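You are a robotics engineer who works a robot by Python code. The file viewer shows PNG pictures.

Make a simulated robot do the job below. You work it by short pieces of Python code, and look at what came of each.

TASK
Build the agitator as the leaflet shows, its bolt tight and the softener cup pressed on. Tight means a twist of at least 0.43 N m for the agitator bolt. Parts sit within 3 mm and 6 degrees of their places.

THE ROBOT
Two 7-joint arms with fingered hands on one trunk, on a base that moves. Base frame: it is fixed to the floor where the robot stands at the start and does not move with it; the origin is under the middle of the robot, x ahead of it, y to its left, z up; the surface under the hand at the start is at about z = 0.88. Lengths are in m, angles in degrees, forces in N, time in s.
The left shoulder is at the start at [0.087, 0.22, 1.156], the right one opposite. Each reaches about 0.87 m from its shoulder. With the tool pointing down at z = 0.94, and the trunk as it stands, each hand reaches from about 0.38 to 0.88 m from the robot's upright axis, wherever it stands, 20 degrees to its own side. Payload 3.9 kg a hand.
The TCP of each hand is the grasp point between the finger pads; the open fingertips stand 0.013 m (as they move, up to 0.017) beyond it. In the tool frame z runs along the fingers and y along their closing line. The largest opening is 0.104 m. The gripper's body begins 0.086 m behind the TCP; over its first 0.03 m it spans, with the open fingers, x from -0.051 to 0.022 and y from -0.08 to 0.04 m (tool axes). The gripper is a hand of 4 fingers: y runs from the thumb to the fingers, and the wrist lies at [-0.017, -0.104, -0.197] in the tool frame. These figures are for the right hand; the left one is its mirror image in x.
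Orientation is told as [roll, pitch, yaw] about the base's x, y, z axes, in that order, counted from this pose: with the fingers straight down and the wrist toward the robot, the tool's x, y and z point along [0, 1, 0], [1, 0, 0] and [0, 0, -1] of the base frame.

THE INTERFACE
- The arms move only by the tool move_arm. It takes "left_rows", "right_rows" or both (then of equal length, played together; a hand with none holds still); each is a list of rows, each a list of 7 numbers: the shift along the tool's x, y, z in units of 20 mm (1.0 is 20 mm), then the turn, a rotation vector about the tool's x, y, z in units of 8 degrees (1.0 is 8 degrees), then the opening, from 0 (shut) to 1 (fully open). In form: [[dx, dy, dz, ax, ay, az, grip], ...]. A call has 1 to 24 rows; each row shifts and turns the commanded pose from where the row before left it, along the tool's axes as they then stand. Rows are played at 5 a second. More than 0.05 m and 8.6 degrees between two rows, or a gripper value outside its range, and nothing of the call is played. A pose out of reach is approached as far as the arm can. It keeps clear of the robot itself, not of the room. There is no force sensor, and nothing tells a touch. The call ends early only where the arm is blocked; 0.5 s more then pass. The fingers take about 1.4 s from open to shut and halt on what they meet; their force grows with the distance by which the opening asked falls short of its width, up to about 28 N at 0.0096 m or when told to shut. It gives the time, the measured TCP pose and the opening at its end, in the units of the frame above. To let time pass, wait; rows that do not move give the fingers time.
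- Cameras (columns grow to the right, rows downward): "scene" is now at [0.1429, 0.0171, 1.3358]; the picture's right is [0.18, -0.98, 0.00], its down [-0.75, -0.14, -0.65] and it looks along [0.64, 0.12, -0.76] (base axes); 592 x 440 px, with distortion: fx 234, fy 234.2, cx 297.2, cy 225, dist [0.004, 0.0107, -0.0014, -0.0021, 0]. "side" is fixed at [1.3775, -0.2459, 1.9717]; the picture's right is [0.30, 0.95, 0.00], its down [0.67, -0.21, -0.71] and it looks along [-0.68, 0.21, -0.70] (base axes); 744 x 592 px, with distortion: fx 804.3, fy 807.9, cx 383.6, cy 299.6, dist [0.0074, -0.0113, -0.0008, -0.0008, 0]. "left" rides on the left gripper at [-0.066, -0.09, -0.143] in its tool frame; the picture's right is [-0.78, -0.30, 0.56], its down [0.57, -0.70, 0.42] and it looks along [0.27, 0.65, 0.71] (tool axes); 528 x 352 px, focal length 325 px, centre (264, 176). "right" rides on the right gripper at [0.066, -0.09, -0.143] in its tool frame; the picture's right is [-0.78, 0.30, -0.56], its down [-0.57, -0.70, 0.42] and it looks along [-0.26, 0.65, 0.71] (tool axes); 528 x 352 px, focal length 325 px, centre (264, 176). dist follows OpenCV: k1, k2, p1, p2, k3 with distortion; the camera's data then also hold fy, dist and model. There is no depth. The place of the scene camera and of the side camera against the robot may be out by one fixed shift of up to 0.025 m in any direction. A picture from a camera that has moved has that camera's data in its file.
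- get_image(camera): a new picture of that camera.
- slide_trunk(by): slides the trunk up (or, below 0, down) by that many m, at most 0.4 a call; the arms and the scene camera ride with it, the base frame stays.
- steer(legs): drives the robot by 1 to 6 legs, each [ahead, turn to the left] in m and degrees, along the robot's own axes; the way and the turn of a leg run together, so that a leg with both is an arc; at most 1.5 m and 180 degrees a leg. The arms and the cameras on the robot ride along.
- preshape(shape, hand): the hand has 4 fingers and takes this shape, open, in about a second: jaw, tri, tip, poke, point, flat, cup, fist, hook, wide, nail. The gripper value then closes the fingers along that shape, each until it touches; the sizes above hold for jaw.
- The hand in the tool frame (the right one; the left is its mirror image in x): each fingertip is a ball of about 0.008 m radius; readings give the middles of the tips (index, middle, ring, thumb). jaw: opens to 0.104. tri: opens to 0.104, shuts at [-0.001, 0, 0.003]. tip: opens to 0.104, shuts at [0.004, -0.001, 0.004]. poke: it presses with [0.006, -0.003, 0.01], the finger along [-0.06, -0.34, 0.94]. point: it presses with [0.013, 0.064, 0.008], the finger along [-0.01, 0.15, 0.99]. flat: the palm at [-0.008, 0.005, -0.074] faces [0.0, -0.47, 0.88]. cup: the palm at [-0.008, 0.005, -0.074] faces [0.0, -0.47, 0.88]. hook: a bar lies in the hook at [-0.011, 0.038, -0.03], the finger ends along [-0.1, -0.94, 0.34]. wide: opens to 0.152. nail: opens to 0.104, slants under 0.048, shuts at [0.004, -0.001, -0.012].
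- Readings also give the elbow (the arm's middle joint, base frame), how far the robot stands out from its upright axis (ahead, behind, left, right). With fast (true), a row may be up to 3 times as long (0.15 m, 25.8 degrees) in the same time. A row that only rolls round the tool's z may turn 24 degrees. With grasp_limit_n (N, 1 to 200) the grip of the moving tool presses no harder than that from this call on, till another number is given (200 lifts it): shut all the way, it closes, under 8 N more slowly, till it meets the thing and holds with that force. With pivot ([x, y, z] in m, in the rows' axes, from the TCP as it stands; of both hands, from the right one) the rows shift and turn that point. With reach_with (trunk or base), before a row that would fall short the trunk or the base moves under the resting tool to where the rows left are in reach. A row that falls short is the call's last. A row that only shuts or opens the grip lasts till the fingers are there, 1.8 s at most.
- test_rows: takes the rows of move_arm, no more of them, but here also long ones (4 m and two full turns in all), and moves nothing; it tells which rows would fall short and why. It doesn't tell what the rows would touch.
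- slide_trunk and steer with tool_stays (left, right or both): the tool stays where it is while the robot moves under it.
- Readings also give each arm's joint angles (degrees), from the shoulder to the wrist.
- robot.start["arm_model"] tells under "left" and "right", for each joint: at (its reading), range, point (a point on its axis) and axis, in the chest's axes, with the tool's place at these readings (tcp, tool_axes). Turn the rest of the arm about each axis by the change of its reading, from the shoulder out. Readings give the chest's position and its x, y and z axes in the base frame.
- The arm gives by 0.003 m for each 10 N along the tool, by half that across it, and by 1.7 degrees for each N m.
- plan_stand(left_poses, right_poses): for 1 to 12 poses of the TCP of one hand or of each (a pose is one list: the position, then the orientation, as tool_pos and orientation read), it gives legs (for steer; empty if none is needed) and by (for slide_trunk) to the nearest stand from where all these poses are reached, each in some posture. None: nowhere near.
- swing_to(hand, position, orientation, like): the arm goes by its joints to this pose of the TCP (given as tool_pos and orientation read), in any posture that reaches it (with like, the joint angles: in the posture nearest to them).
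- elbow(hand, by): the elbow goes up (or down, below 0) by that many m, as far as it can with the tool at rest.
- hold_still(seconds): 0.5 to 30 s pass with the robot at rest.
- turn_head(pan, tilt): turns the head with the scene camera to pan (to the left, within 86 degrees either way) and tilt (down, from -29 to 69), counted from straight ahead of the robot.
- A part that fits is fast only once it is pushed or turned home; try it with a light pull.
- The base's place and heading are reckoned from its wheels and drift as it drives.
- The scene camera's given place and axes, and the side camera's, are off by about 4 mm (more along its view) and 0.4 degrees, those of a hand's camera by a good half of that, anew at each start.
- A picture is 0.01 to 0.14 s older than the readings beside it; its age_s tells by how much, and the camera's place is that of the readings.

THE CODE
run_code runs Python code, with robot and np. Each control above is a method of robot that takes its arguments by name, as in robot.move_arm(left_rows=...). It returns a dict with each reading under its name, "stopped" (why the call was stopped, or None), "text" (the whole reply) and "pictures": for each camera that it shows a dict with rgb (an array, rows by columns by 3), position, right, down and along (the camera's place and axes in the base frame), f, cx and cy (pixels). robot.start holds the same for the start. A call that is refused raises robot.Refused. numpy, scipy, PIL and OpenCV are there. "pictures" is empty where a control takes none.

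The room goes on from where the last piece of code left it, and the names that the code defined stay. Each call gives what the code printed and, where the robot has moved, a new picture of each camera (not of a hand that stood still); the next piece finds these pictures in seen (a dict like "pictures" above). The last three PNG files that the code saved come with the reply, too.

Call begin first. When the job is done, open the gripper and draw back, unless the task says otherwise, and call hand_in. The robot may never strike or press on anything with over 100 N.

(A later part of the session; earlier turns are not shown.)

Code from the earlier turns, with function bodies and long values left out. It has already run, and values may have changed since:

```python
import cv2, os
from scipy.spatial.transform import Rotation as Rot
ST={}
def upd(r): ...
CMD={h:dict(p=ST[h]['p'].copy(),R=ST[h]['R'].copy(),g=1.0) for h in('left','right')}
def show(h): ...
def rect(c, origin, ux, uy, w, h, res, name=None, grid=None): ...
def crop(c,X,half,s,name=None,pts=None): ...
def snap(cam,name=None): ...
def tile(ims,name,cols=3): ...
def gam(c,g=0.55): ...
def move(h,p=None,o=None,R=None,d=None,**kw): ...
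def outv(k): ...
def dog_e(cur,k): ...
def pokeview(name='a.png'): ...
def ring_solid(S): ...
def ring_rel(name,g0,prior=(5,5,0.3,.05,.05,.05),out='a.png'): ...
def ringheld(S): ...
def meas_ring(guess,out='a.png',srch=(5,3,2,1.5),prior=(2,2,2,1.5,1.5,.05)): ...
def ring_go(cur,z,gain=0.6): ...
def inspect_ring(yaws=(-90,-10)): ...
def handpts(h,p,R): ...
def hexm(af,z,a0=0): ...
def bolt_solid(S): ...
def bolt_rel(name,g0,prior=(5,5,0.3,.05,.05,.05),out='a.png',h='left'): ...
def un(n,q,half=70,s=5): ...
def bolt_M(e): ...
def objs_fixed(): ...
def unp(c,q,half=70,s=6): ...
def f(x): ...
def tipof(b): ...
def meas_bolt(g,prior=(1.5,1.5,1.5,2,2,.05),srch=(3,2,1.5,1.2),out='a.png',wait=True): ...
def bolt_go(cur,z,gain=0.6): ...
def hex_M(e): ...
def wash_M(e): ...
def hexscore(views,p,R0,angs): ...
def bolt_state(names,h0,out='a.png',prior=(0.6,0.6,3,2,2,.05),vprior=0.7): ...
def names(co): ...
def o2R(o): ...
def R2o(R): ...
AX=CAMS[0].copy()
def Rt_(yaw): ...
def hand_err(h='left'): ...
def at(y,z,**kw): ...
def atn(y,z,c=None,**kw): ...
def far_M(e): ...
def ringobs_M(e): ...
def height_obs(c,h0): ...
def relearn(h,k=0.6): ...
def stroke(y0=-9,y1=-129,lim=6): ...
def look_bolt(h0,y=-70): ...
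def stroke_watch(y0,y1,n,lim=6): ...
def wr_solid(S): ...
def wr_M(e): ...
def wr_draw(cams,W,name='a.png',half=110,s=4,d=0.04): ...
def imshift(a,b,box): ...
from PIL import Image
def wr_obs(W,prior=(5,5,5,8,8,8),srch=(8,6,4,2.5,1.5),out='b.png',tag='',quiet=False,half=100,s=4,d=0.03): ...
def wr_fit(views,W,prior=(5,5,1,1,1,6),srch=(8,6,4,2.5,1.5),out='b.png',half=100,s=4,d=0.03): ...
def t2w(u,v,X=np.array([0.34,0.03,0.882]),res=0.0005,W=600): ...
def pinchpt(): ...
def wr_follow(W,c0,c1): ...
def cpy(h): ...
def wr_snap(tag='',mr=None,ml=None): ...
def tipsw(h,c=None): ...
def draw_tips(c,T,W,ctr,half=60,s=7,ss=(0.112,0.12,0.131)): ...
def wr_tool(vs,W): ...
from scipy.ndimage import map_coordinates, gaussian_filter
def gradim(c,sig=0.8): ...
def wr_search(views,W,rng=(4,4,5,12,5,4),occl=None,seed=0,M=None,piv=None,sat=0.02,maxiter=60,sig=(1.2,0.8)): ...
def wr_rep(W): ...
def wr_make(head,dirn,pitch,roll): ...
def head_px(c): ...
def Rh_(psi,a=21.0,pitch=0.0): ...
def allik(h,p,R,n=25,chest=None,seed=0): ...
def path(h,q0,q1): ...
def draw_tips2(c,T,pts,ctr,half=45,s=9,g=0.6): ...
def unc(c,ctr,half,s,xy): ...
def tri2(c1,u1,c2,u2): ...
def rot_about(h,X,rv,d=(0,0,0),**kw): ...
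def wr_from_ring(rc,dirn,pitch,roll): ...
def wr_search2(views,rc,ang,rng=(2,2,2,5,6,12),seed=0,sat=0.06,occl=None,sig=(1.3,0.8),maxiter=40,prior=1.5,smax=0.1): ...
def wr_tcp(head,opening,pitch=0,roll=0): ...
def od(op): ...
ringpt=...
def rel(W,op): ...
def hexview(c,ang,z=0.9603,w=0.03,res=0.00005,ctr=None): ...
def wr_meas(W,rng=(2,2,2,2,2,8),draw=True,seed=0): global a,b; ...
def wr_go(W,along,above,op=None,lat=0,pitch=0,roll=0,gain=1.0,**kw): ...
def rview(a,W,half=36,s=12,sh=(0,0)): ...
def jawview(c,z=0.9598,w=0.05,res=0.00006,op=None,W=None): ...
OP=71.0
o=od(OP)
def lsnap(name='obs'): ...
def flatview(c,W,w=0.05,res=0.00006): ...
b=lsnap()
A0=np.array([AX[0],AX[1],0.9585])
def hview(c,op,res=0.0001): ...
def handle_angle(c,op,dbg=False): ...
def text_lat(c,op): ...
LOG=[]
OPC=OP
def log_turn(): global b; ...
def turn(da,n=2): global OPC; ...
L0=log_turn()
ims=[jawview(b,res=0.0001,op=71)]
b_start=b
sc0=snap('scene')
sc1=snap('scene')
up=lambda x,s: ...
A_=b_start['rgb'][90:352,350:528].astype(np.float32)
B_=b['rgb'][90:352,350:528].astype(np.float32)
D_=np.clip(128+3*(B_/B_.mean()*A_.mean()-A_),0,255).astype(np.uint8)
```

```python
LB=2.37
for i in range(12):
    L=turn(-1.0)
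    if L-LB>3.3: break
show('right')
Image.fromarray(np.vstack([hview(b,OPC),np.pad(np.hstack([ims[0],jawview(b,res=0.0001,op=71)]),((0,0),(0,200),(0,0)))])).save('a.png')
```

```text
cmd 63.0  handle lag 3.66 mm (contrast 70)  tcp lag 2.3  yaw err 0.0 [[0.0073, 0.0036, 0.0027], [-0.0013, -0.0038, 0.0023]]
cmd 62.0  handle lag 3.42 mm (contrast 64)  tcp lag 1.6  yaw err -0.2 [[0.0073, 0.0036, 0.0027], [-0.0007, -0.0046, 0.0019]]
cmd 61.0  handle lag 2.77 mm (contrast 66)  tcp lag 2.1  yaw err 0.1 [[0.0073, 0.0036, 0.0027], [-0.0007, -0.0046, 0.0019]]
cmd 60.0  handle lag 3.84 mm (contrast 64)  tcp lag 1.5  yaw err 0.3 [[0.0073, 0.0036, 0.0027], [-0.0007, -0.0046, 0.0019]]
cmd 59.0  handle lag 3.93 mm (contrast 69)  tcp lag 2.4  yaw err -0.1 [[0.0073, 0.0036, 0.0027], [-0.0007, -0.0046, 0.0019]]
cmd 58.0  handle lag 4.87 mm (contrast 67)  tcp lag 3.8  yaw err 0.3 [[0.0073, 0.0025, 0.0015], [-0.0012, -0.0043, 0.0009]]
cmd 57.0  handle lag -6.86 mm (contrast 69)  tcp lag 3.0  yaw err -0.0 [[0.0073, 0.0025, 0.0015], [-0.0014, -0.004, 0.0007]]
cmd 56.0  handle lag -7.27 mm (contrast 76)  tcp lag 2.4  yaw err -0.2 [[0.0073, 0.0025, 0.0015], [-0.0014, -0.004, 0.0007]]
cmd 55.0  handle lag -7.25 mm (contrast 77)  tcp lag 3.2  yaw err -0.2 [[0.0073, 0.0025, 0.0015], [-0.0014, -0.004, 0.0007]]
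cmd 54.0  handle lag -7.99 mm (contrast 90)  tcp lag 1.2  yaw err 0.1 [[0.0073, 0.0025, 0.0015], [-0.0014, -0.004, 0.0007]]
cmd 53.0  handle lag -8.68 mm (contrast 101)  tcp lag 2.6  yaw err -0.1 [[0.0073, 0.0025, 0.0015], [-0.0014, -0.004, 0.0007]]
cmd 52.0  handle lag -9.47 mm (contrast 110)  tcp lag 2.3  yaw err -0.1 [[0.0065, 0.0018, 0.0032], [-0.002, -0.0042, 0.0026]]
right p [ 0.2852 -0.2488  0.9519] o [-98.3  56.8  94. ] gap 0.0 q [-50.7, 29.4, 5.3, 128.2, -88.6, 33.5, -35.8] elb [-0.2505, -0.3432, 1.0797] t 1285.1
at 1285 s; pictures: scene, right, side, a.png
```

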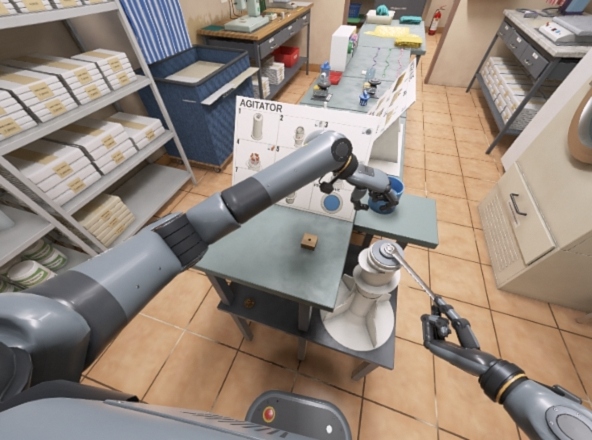

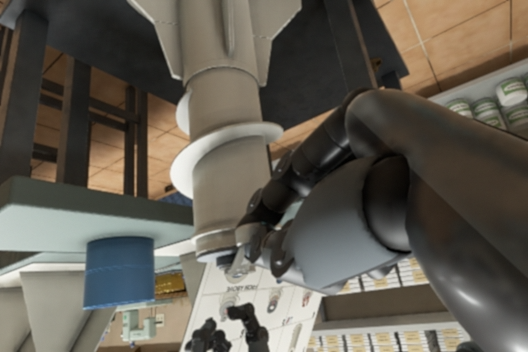

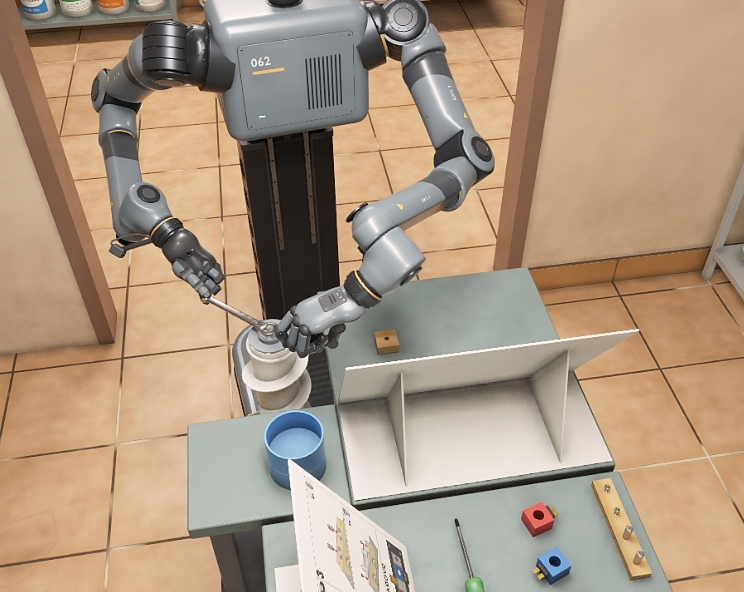

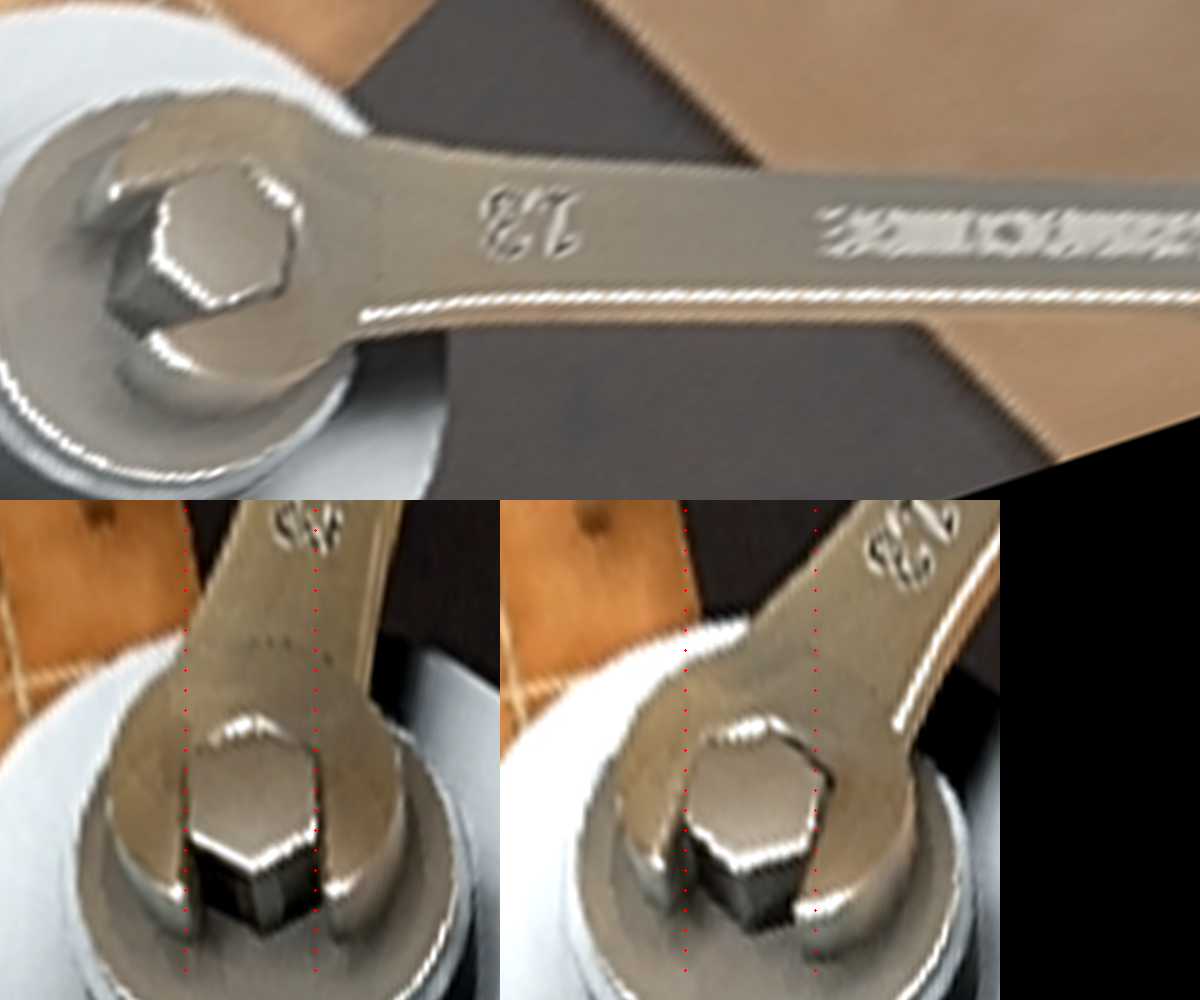

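```python
def text_lat(c,op):
    res=0.0001; im=hview(c,op,res).astype(np.float32); H,Wd=im.shape[:2]; ss=(np.arange(Wd)-Wd/2)*res+0.04
    ok=(im[H//2-70:H//2+70].sum(2)>0).all(0); m=(ss>0.066)&(ss<0.099)&ok
    pr=gaussian_filter(im[:,m,2].mean(1),1.5); t=-(np.arange(H)-H/2)*res
    k=np.where((t>-0.003)&(t<0.007))[0]; box=np.r_[-np.ones(10)*2,np.zeros(6),np.ones(40),np.zeros(6),-np.ones(10)*2]
    i=k[np.convolve(pr,box,'same')[k].argmax()]; base=(pr[i-35:i-29].mean()+pr[i+30:i+36].mean())/2; top_=pr[i-10:i+11].mean()
    w=np.clip((pr[i-33:i+34]-base)/(top_-base),0.25,0.75)-0.25
    return (t[i-33:i+34]*w).sum()/w.sum()/ss[m].mean()*151.2, top_-base
print('ring z',ringpt()); log_turn()
for da in (-0.0,1.2,1.2,-0.6,-0.4,-0.4,-0.4,-0.4,-0.4,-0.4,-0.4): 
    if da: turn(da,n=1)
Image.fromarray(np.vstack([hview(b,OPC),np.pad(np.hstack([ims[0],jawview(b,res=0.0001,op=71)]),((0,0),(0,200),(0,0)))])).save('a.png')
```

```text
ring z [ 0.2855 -0.2497  0.9516]
cmd 52.0  handle lag 3.29 mm (contrast 74)  tcp lag 2.3  yaw err -0.1 [[0.0065, 0.0018, 0.0032], [-0.002, -0.0042, 0.0026]]
cmd 53.2  handle lag 2.02 mm (contrast 72)  tcp lag 0.3  yaw err 0.1 [[0.0065, 0.0018, 0.0032], [-0.002, -0.0042, 0.0026]]
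cmd 54.4  handle lag 0.81 mm (contrast 79)  tcp lag -0.3  yaw err -0.1 [[0.0065, 0.0018, 0.0032], [-0.0026, -0.0034, 0.0011]]
cmd 53.8  handle lag 1.27 mm (contrast 74)  tcp lag -1.5  yaw err 0.5 [[0.0065, 0.0018, 0.0032], [-0.0026, -0.0034, 0.0011]]
cmd 53.4  handle lag 1.44 mm (contrast 80)  tcp lag -0.8  yaw err 0.0 [[0.0065, 0.0018, 0.0032], [-0.002, -0.005, 0.0018]]
cmd 53.0  handle lag 2.18 mm (contrast 74)  tcp lag -0.4  yaw err -0.0 [[0.0065, 0.0018, 0.0032], [-0.002, -0.005, 0.0018]]
cmd 52.6  handle lag 3.40 mm (contrast 77)  tcp lag 0.3  yaw err 0.3 [[0.0068, 0.001, 0.003], [-0.002, -0.005, 0.0018]]
cmd 52.2  handle lag 3.11 mm (contrast 75)  tcp lag 0.5  yaw err 0.1 [[0.0068, 0.001, 0.003], [-0.002, -0.005, 0.0018]]
cmd 51.8  handle lag 2.96 mm (contrast 67)  tcp lag 1.8  yaw err -0.2 [[0.0068, 0.001, 0.003], [-0.002, -0.005, 0.0018]]
cmd 51.4  handle lag 2.52 mm (contrast 72)  tcp lag 0.9  yaw err 0.3 [[0.0068, 0.001, 0.003], [-0.002, -0.005, 0.0018]]
cmd 51.0  handle lag 2.97 mm (contrast 84)  tcp lag 1.1  yaw err -0.1 [[0.0068, 0.001, 0.003], [-0.002, -0.005, 0.0018]]
at 1296 s; pictures: scene, right, side, a.png
```

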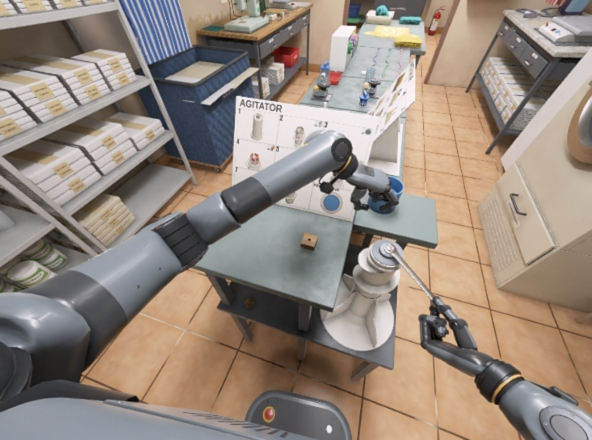

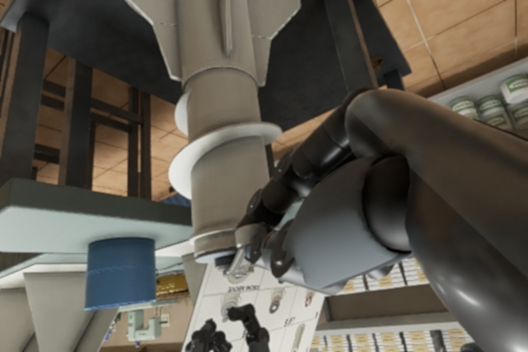

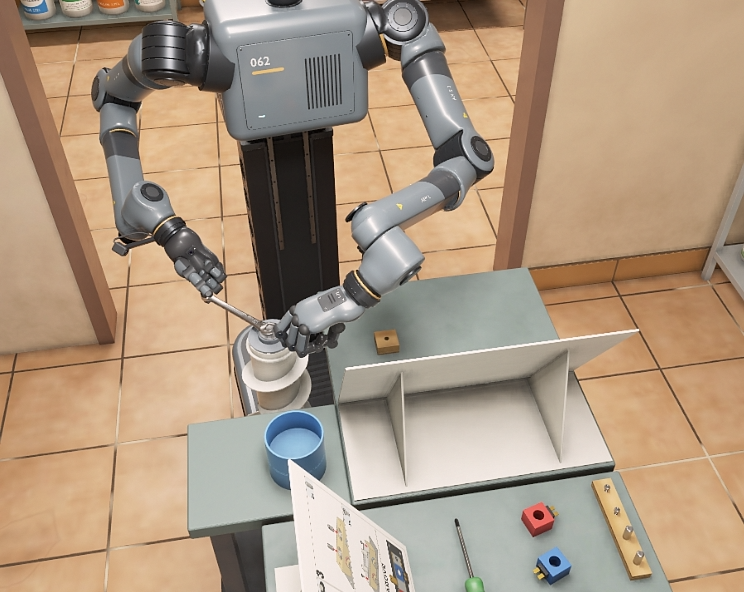

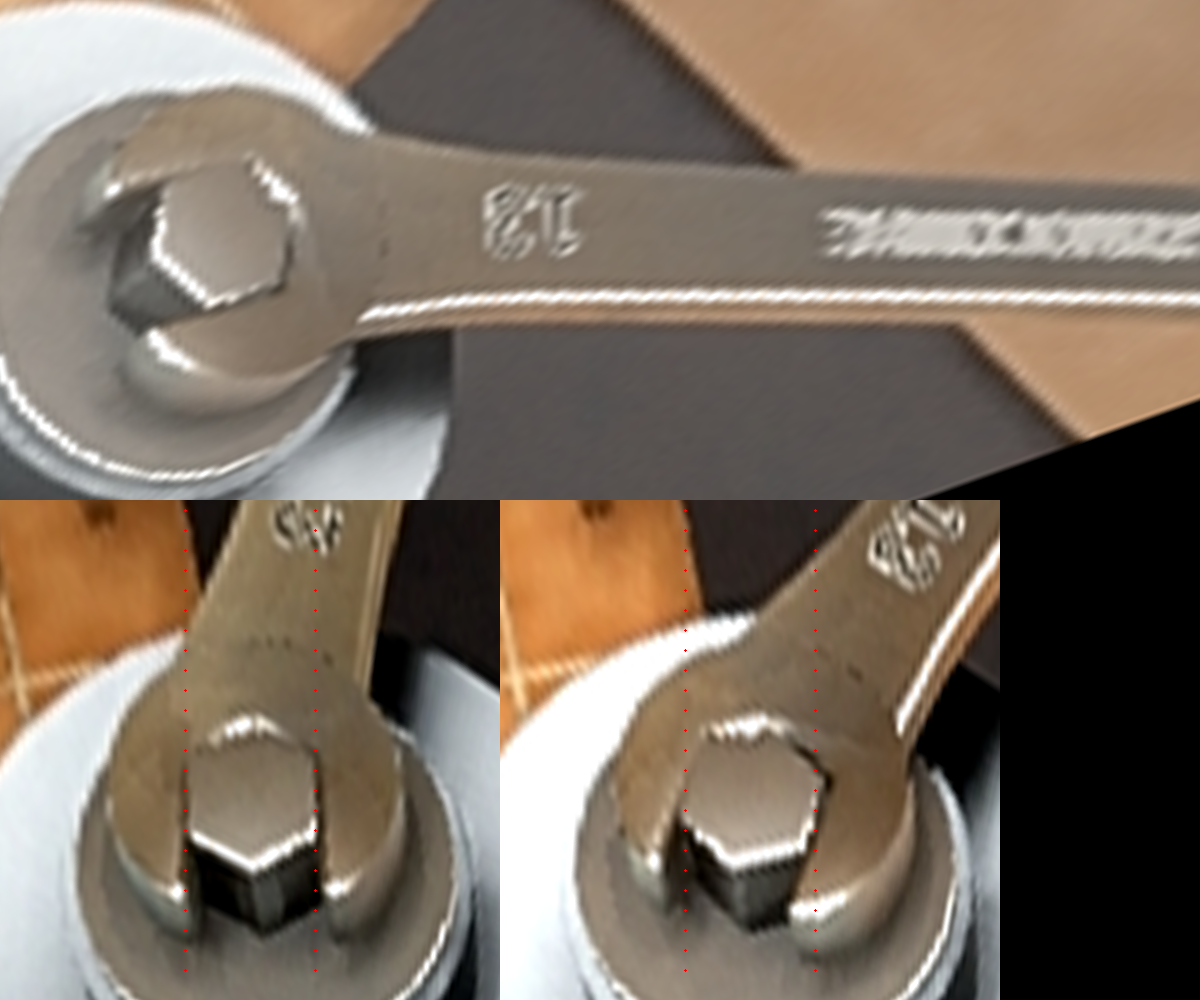

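```python
def pinch_shift(a0,a1):
    m=np.zeros((352,528),np.uint8); cv2.fillPoly(m,[np.array([[240,226],[250,214],[262,205],[272,212],[268,228],[275,250],[268,262],[252,262],[246,250]],np.int32)],255)
    A=a0['rgb'].astype(np.float32).mean(2)**0.6;B=a1['rgb'].astype(np.float32).mean(2)**0.6
    M=np.eye(2,3,dtype=np.float32); x0,y0,x1,y1=225,190,295,280
    cc,M=cv2.findTransformECC(A[y0:y1,x0:x1],B[y0:y1,x0:x1],M,cv2.MOTION_TRANSLATION,(3,100,1e-5),m[y0:y1,x0:x1],1)
    return M[:,2]*0.55
aL=snap('right'); OW=[]
def own_log(tag):
    a_=snap('right'); OW.append(a_); print('      pinch shift mm',tag,pinch_shift(aL,a_).round(2))
for da in (1.0,1.0,-0.4,-0.4,-0.4,-0.4,-0.4,-0.4,-0.4):
    turn(da,n=1); own_log(OPC)
tile([crop(gam(c,0.6),[255,235],35,8) for c in (aL,OW[2],OW[-1])],'a.png')
```

```text
cmd 52.0  handle lag 1.50 mm (contrast 54)  tcp lag 0.7  yaw err -0.3 [[0.0068, 0.001, 0.003], [-0.002, -0.005, 0.0018]]
      pinch shift mm 51.999999999999986 [ 0.21 -0.03]
cmd 53.0  handle lag 1.34 mm (contrast 56)  tcp lag -0.2  yaw err 0.1 [[0.0068, 0.001, 0.003], [-0.002, -0.005, 0.0018]]
      pinch shift mm 52.999999999999986 [0.32 0.04]
cmd 52.6  handle lag 2.60 mm (contrast 55)  tcp lag 1.0  yaw err -0.0 [[0.0067, 0.0026, 0.0022], [-0.002, -0.005, 0.0018]]
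      pinch shift mm 52.59999999999999 [ 0.38 -0.16]
cmd 52.2  handle lag 1.88 mm (contrast 56)  tcp lag 1.1  yaw err 0.3 [[0.0067, 0.0026, 0.0022], [-0.002, -0.005, 0.0018]]
      pinch shift mm 52.19999999999999 [ 0.37 -0.16]
cmd 51.8  handle lag 2.42 mm (contrast 53)  tcp lag -0.1  yaw err -0.0 [[0.0067, 0.0026, 0.0022], [-0.002, -0.005, 0.0018]]
      pinch shift mm 51.79999999999999 [ 0.33 -0.03]
cmd 51.4  handle lag 2.61 mm (contrast 55)  tcp lag 0.8  yaw err 0.4 [[0.0067, 0.0026, 0.0022], [-0.002, -0.005, 0.0018]]
      pinch shift mm 51.39999999999999 [ 0.38 -0.2 ]
cmd 51.0  handle lag 3.67 mm (contrast 57)  tcp lag 1.1  yaw err 0.2 [[0.0067, 0.0026, 0.0022], [-0.002, -0.005, 0.0018]]
      pinch shift mm 50.99999999999999 [ 0.4  -0.24]
cmd 50.6  handle lag 3.45 mm (contrast 57)  tcp lag 0.8  yaw err -0.0 [[0.0067, 0.0026, 0.0022], [-0.002, -0.005, 0.0018]]
      pinch shift mm 50.599999999999994 [ 0.31 -0.13]
cmd 50.2  handle lag 3.30 mm (contrast 62)  tcp lag 1.3  yaw err 0.1 [[0.0067, 0.0026, 0.0022], [-0.002, -0.005, 0.0018]]
      pinch shift mm 50.199999999999996 [ 0.32 -0.21]
at 1305 s; pictures: scene, side, a.png
```

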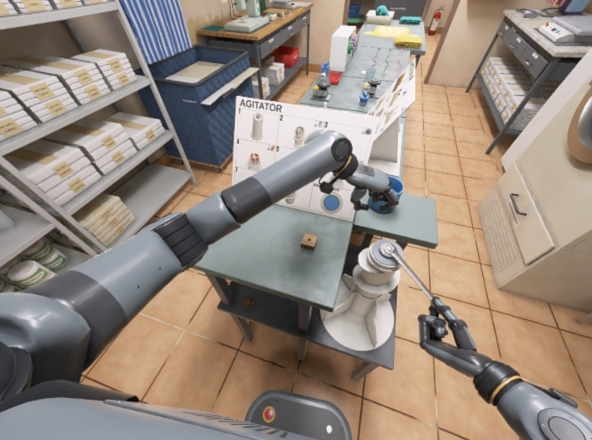

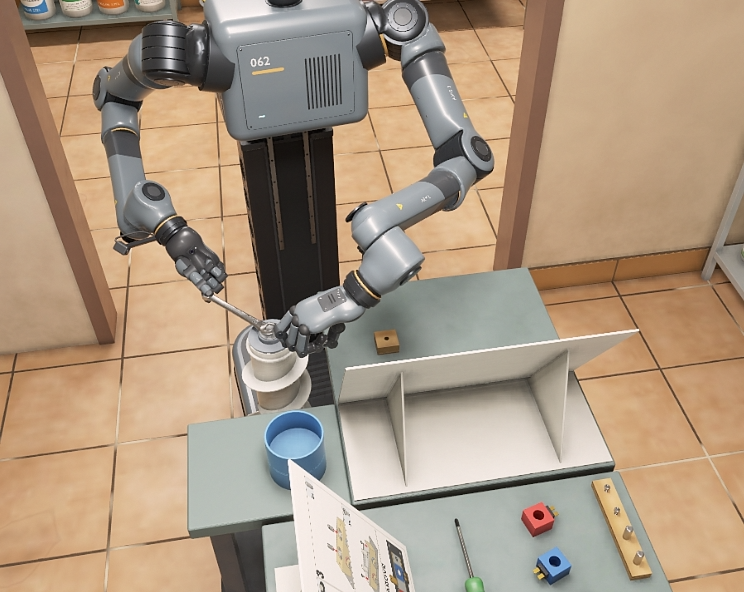

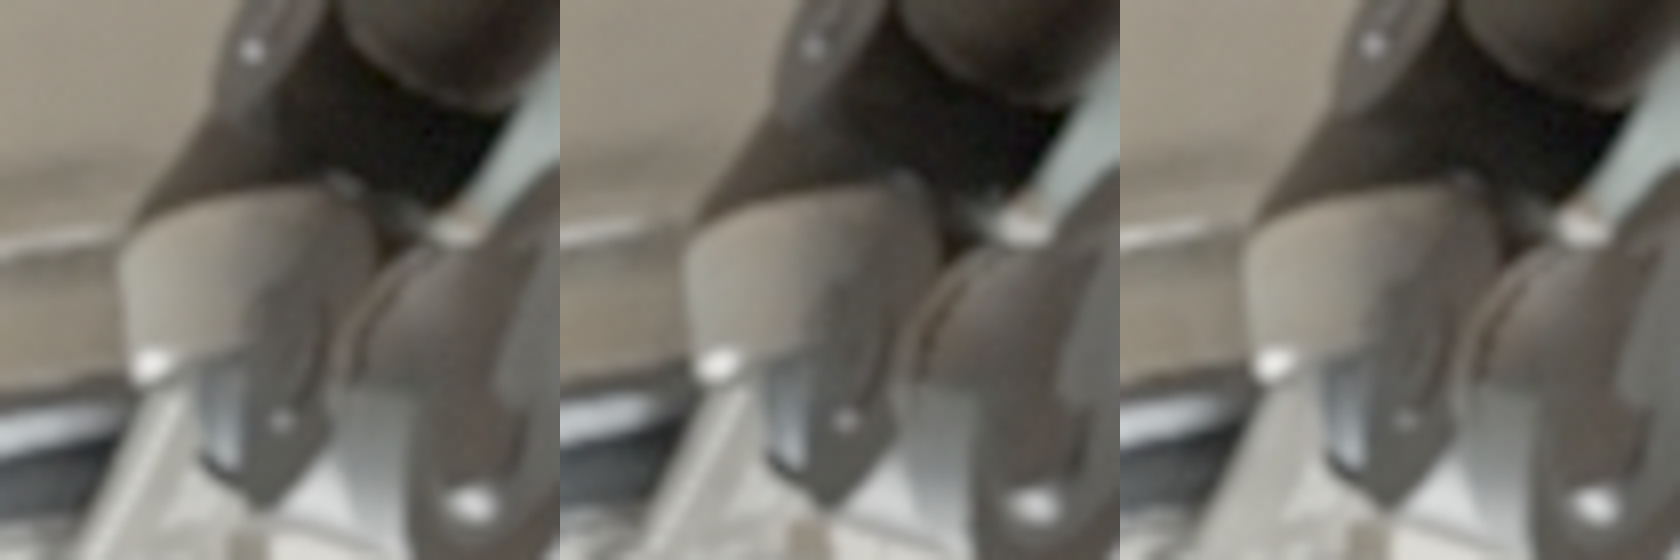

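```python
for i in range(9):
    L=turn(-1.0)
    if L>5.3 or ST['right']['q'][3]>139: break
show('right')
Image.fromarray(np.vstack([hview(b,OPC),np.pad(np.hstack([ims[0],jawview(b,res=0.0001,op=71)]),((0,0),(0,200),(0,0)))])).save('a.png')
```

```text
cmd 49.2  handle lag 2.95 mm (contrast 58)  tcp lag 2.2  yaw err -0.0 [[0.0067, 0.0026, 0.0022], [-0.002, -0.005, 0.0018]]
cmd 48.2  handle lag 3.75 mm (contrast 58)  tcp lag 2.3  yaw err -0.3 [[0.007, 0.001, 0.0028], [-0.002, -0.005, 0.0018]]
cmd 47.2  handle lag 5.34 mm (contrast 59)  tcp lag 2.5  yaw err -0.3 [[0.007, 0.001, 0.0028], [-0.0028, -0.0054, 0.0022]]
right p [ 0.2772 -0.2393  0.9519] o [-98.9  56.8  88.5] gap 0.0 q [-53.3, 26.4, 2.4, 131.2, -95.9, 28.4, -31.2] elb [-0.2591, -0.3239, 1.0866] t 1308.9
at 1309 s; pictures: scene, right, side, a.png
```

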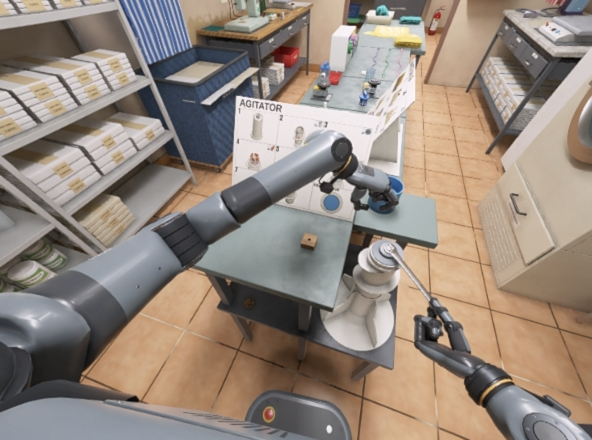

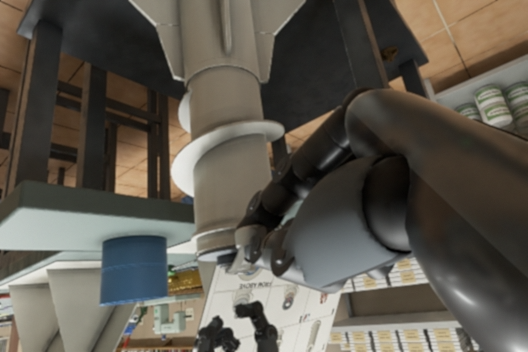

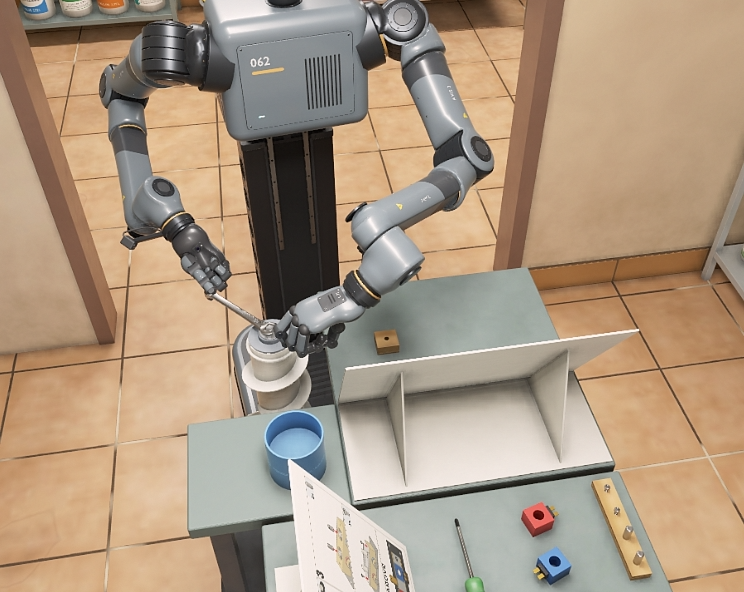

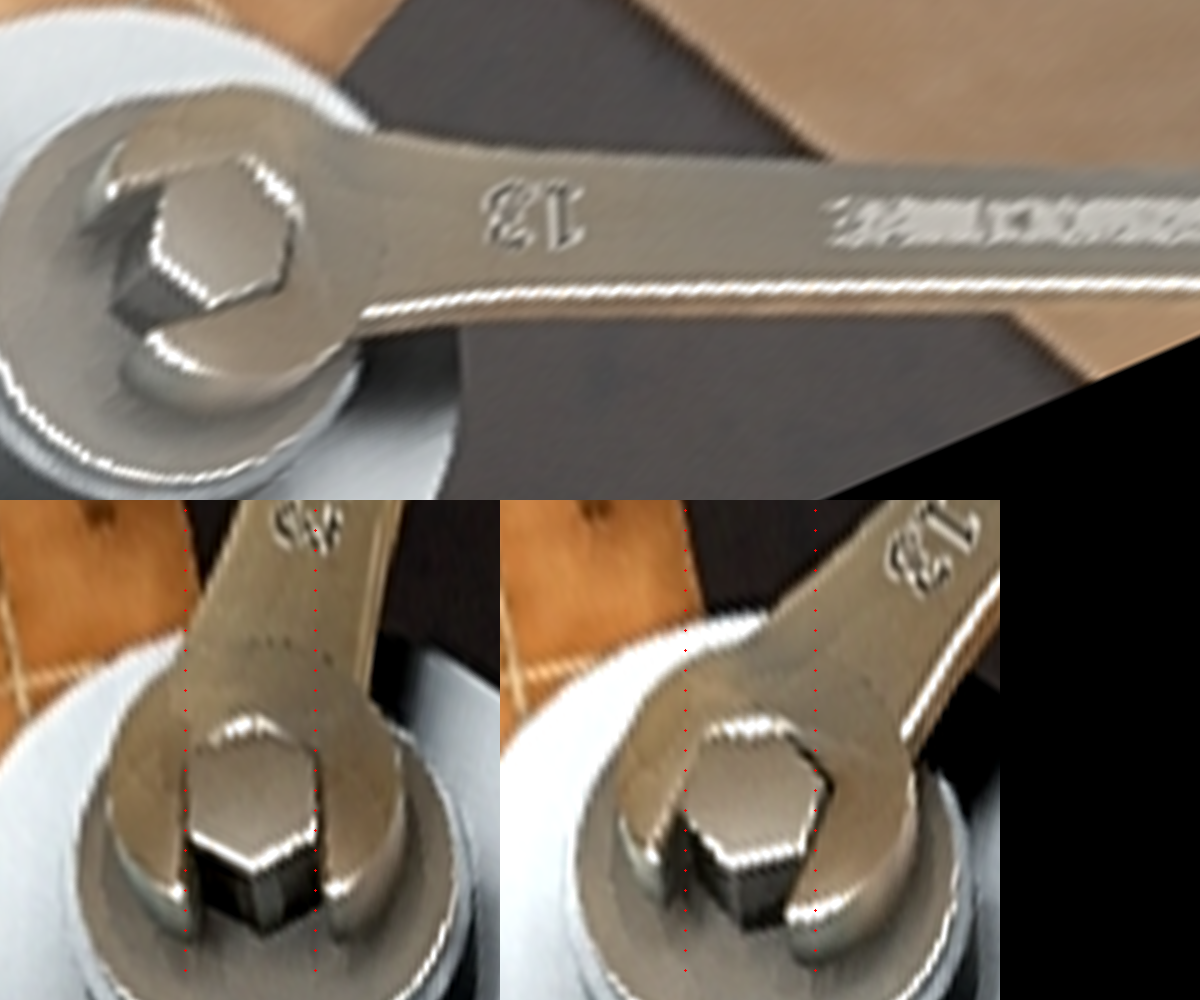

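```python
upd(robot.hold_still(seconds=1.0)); log_turn(); own_log('now'); bT0=b
turn(-0.4,n=1); own_log('next'); bT1=b
tile([crop(gam(c,0.6),[255,235],35,8) for c in (OW[2],OW[-2],OW[-1])],'a.png')
```

```text
cmd 47.2  handle lag 5.27 mm (contrast 54)  tcp lag 2.5  yaw err -0.3 [[0.007, 0.001, 0.0028], [-0.0028, -0.0054, 0.0022]]
      pinch shift mm now [-0.19  0.38]
cmd 46.8  handle lag 5.05 mm (contrast 62)  tcp lag 2.0  yaw err 0.0 [[0.007, 0.001, 0.0028], [-0.0028, -0.0054, 0.0022]]
      pinch shift mm next [-0.16  0.32]
at 1311 s; pictures: scene, side, a.png
```

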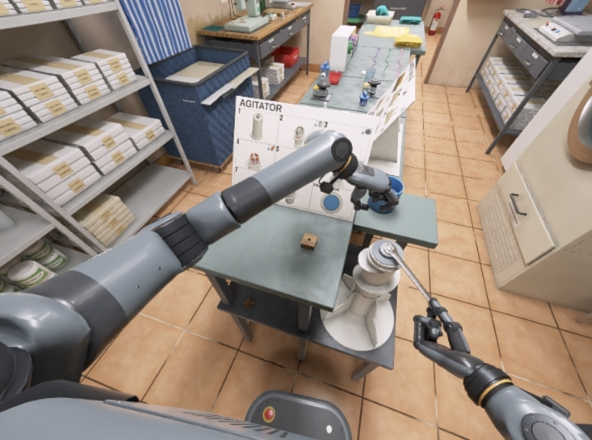

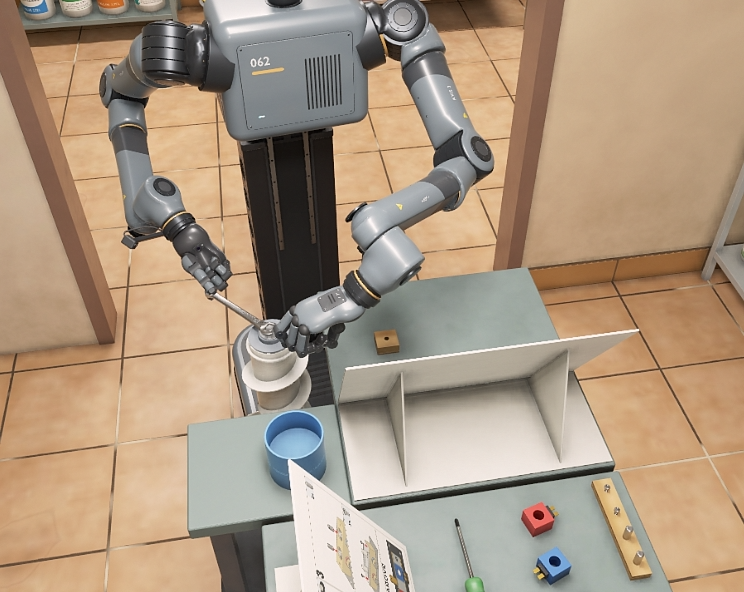

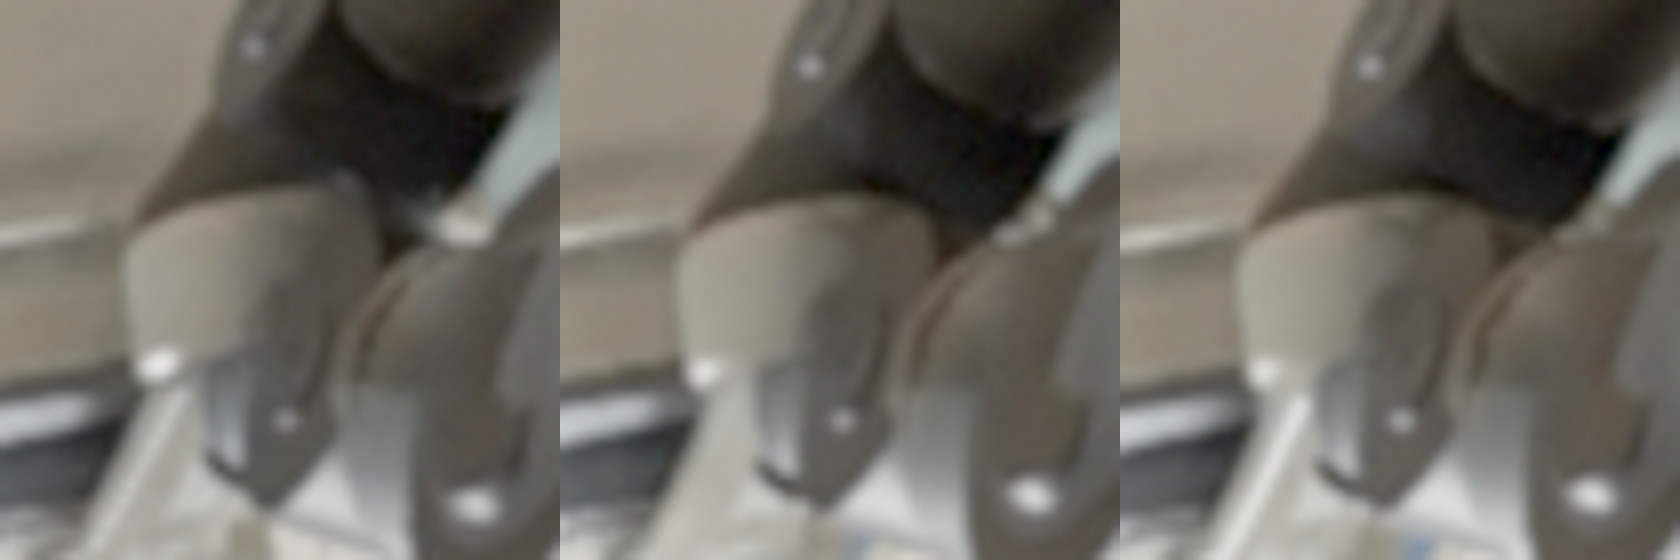

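```python
for i in range(7):
    L=turn(-1.0); own_log('')
    if L>7.3 or ST['right']['q'][3]>138.5: break
show('right')
Image.fromarray(np.vstack([hview(b,OPC),np.pad(np.hstack([ims[0],jawview(b,res=0.0001,op=71)]),((0,0),(0,200),(0,0)))])).save('a.png')
```

```text
cmd 45.8  handle lag 5.89 mm (contrast 58)  tcp lag 3.4  yaw err -0.2 [[0.007, 0.001, 0.0028], [-0.0028, -0.0054, 0.0022]]
      pinch shift mm  [-0.18  0.27]
cmd 44.8  handle lag 5.19 mm (contrast 52)  tcp lag 2.6  yaw err -0.0 [[0.007, 0.001, 0.0028], [-0.0028, -0.0054, 0.0022]]
      pinch shift mm  [-0.2  0.3]
cmd 43.8  handle lag 6.21 mm (contrast 53)  tcp lag 2.4  yaw err -0.1 [[0.007, 0.001, 0.0028], [-0.0028, -0.0054, 0.0022]]
      pinch shift mm  [-0.16  0.13]
cmd 42.8  handle lag 6.73 mm (contrast 54)  tcp lag 2.8  yaw err -0.1 [[0.007, 0.001, 0.0028], [-0.0028, -0.0054, 0.0022]]
      pinch shift mm  [-0.19  0.32]
right p [ 0.2703 -0.2288  0.952 ] o [-98.4  57.   83.8] gap 0.0 q [-55.8, 22.3, -0.4, 134.2, -106.9, 24.9, -23.5] elb [-0.2703, -0.2989, 1.0848] t 1316.9
   err mm [ 0.1 -4.6 -0.6] deg [ 0.   0.1 -0. ]
cmd 41.8  handle lag 7.13 mm (contrast 61)  tcp lag 4.1  yaw err -0.0 [[0.007, 0.001, 0.0028], [-0.0028, -0.0054, 0.0022]]
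      pinch shift mm  [-0.18  0.29]
cmd 40.8  handle lag 6.28 mm (contrast 59)  tcp lag 3.5  yaw err -0.3 [[0.007, 0.001, 0.0028], [-0.0028, -0.0054, 0.0022]]
      pinch shift mm  [-0.22  0.38]
cmd 39.8  handle lag 5.90 mm (contrast 62)  tcp lag 2.5  yaw err 0.2 [[0.007, 0.001, 0.0028], [-0.0028, -0.0054, 0.0022]]
      pinch shift mm  [-0.26  0.3 ]
right p [ 0.2665 -0.2229  0.9511] o [-98.6  56.9  81.9] gap 0.0 q [-56.9, 19.9, -1.7, 135.1, -110.5, 24.0, -21.9] elb [-0.2759, -0.2854, 1.0835] t 1319.7
at 1320 s; pictures: scene, right, side, a.png
```

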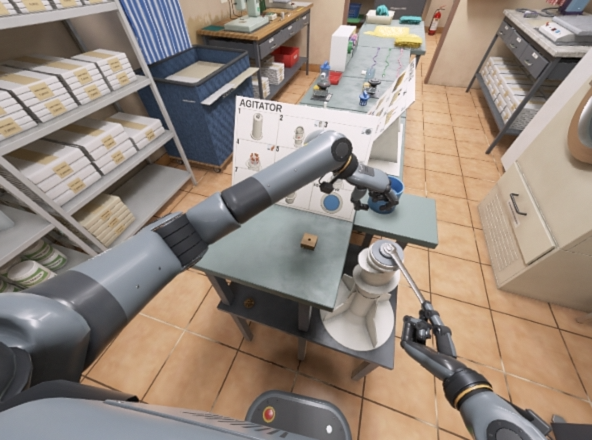

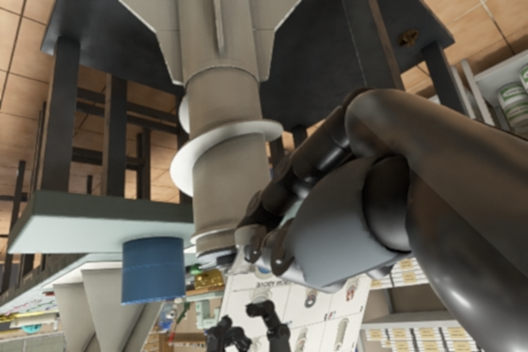

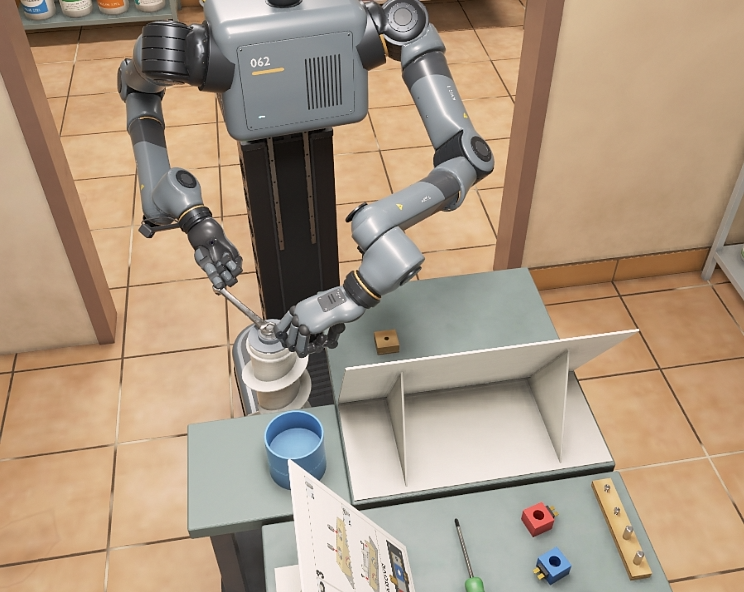

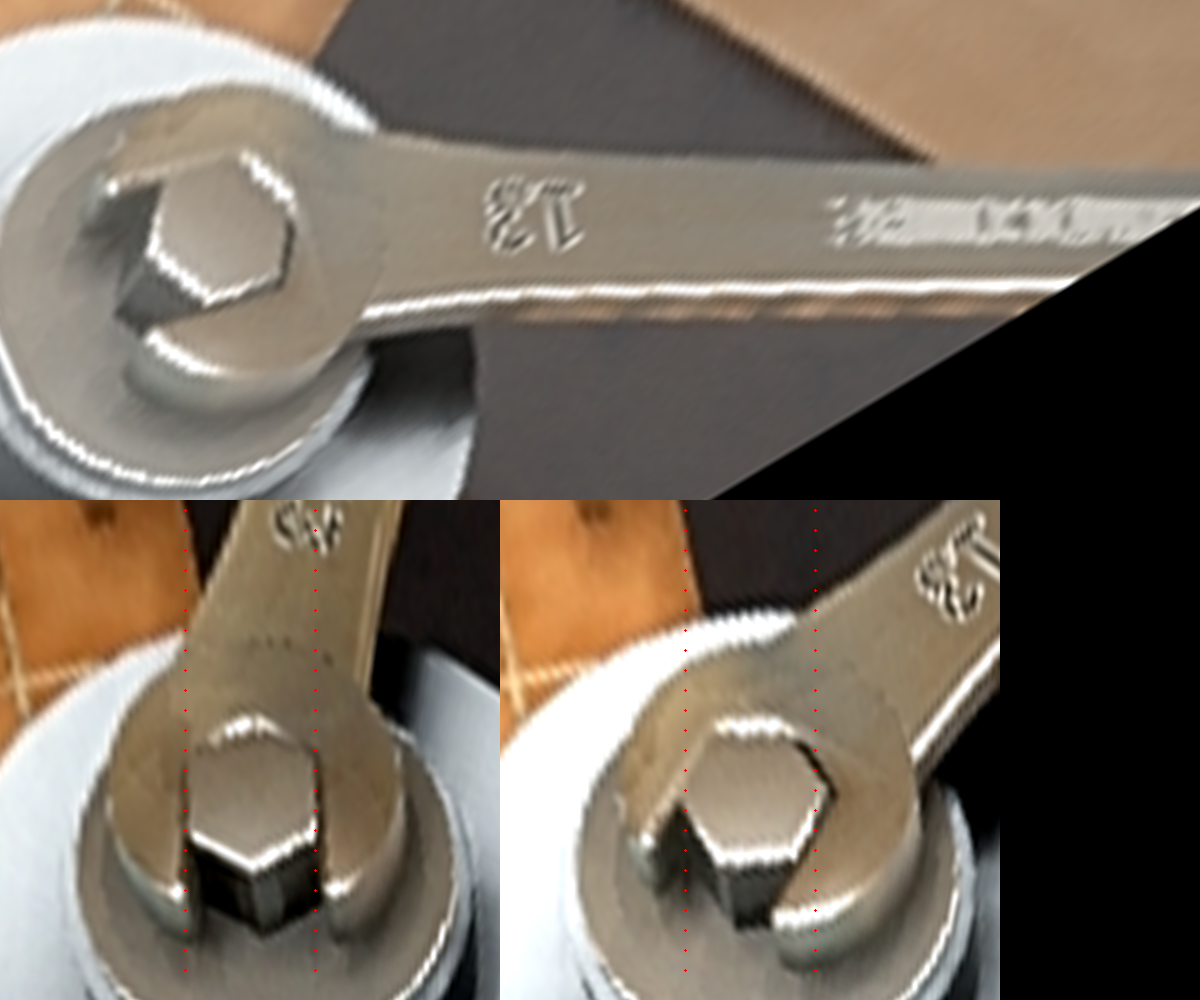

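```python
for da in (1.0,1.0,1.0,1.0,-1.0,-0.5,-0.5,-0.5,-0.5,-0.5,-0.5,-0.5,-0.5):
    turn(da,n=2)
```

```text
cmd 40.8  handle lag 3.80 mm (contrast 56)  tcp lag 1.7  yaw err -0.3 [[0.007, 0.001, 0.0028], [-0.0028, -0.0054, 0.0022]]
cmd 41.8  handle lag 2.19 mm (contrast 53)  tcp lag -0.0  yaw err -0.3 [[0.007, 0.001, 0.0028], [-0.0013, -0.0038, 0.0014]]
cmd 42.8  handle lag 2.32 mm (contrast 55)  tcp lag 1.2  yaw err -0.1 [[0.007, 0.001, 0.0028], [-0.0013, -0.0038, 0.0014]]
cmd 43.8  handle lag 2.11 mm (contrast 52)  tcp lag 0.8  yaw err -0.0 [[0.007, 0.001, 0.0028], [-0.0013, -0.0038, 0.0014]]
cmd 42.8  handle lag 1.81 mm (contrast 56)  tcp lag 0.5  yaw err -0.0 [[0.007, 0.001, 0.0028], [-0.0013, -0.0038, 0.0014]]
cmd 42.3  handle lag 1.40 mm (contrast 54)  tcp lag 1.6  yaw err 0.5 [[0.007, 0.001, 0.0028], [-0.0013, -0.0038, 0.0014]]
cmd 41.8  handle lag 2.12 mm (contrast 56)  tcp lag 0.9  yaw err 0.2 [[0.007, 0.001, 0.0028], [-0.0013, -0.0038, 0.0014]]
cmd 41.3  handle lag 3.23 mm (contrast 54)  tcp lag 0.9  yaw err 0.1 [[0.007, 0.001, 0.0028], [-0.0013, -0.0038, 0.0014]]
cmd 40.8  handle lag 4.11 mm (contrast 54)  tcp lag 3.0  yaw err 0.1 [[0.007, 0.001, 0.0028], [-0.0013, -0.0038, 0.0014]]
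cmd 40.3  handle lag 4.52 mm (contrast 55)  tcp lag 2.2  yaw err -0.2 [[0.007, 0.001, 0.0028], [-0.0013, -0.0038, 0.0014]]
cmd 39.8  handle lag 5.37 mm (contrast 54)  tcp lag 3.0  yaw err -0.0 [[0.007, 0.001, 0.0028], [-0.0013, -0.0038, 0.0014]]
cmd 39.3  handle lag 5.74 mm (contrast 58)  tcp lag 1.6  yaw err -0.2 [[0.007, 0.001, 0.0028], [-0.0013, -0.0038, 0.0014]]
cmd 38.8  handle lag 5.45 mm (contrast 60)  tcp lag 1.8  yaw err -0.1 [[0.007, 0.001, 0.0028], [-0.0013, -0.0038, 0.0014]]
at 1336 s; pictures: scene, side
```

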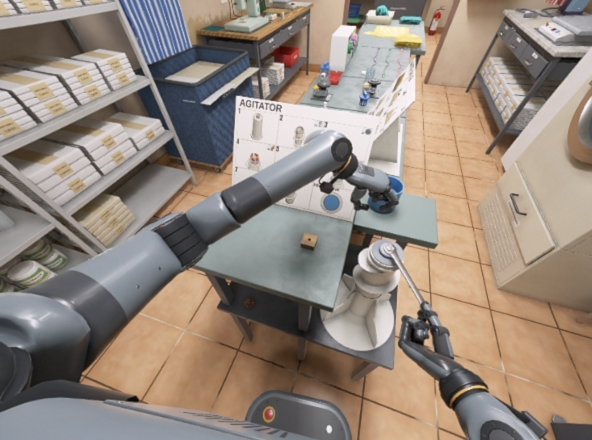

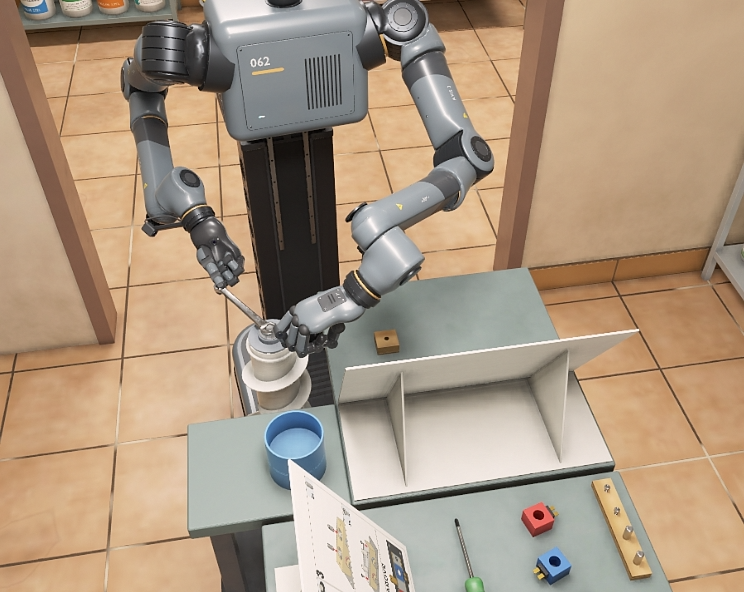

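```python
CY=[]
def rec(tag):
    e=(ST['right']['p']-CMD['right']['p'])*1000; ea=np.degrees(Rot.from_matrix(ST['right']['R']@CMD['right']['R'].T).as_rotvec())
    c=lsnap(); lat,_=text_lat(c,OPC)
    CY.append(dict(tag=tag,op=OPC,e=e,ea=ea,lat=lat,q=np.array(ST['right']['q']),own=snap('right'),side=snap('side'),left=c,cmd=cpy('right'),chest=np.array(ST['r']['chest position'])))
def tq(da):
    global OPC
    rot_about('right',A0,[0,0,da],n=3); OPC+=da; upd(robot.hold_still(seconds=0.5))
rec('L')
for i in range(3):
    tq(3.4); rec('F'); tq(-3.4); rec('L')
for t in 'LF':
    S=[c for c in CY if c['tag']==t]; print(t,'e',np.mean([c['e'] for c in S],0).round(2),'ea',np.mean([c['ea'] for c in S],0).round(2),'lat',np.round([c['lat'] for c in S],2),'q',np.mean([c['q'] for c in S],0).round(2),'chest',np.mean([c['chest'] for c in S],0))
print('tangent',np.cross([0,0,1],-od(OPC-14.7)))
```

```text
L e [-0.51 -2.35 -1.72] ea [ 0.2  -0.15 -0.02] lat [5.48 5.43 6.3  5.76] q [ -57.45   18.88   -2.62  135.57 -113.     23.1   -20.42] chest [-0.1014 -0.0013  1.2467]
F e [-0.99 -0.48 -0.99] ea [ 0.05 -0.05 -0.04] lat [2.4  0.83 2.77] q [ -55.97   23.53   -0.77  134.13 -105.9    23.93  -23.93] chest [-0.1012 -0.0006  1.2471]
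tangent [ 0.4083 -0.9128  0.    ]
at 1345 s; pictures: scene, side
```

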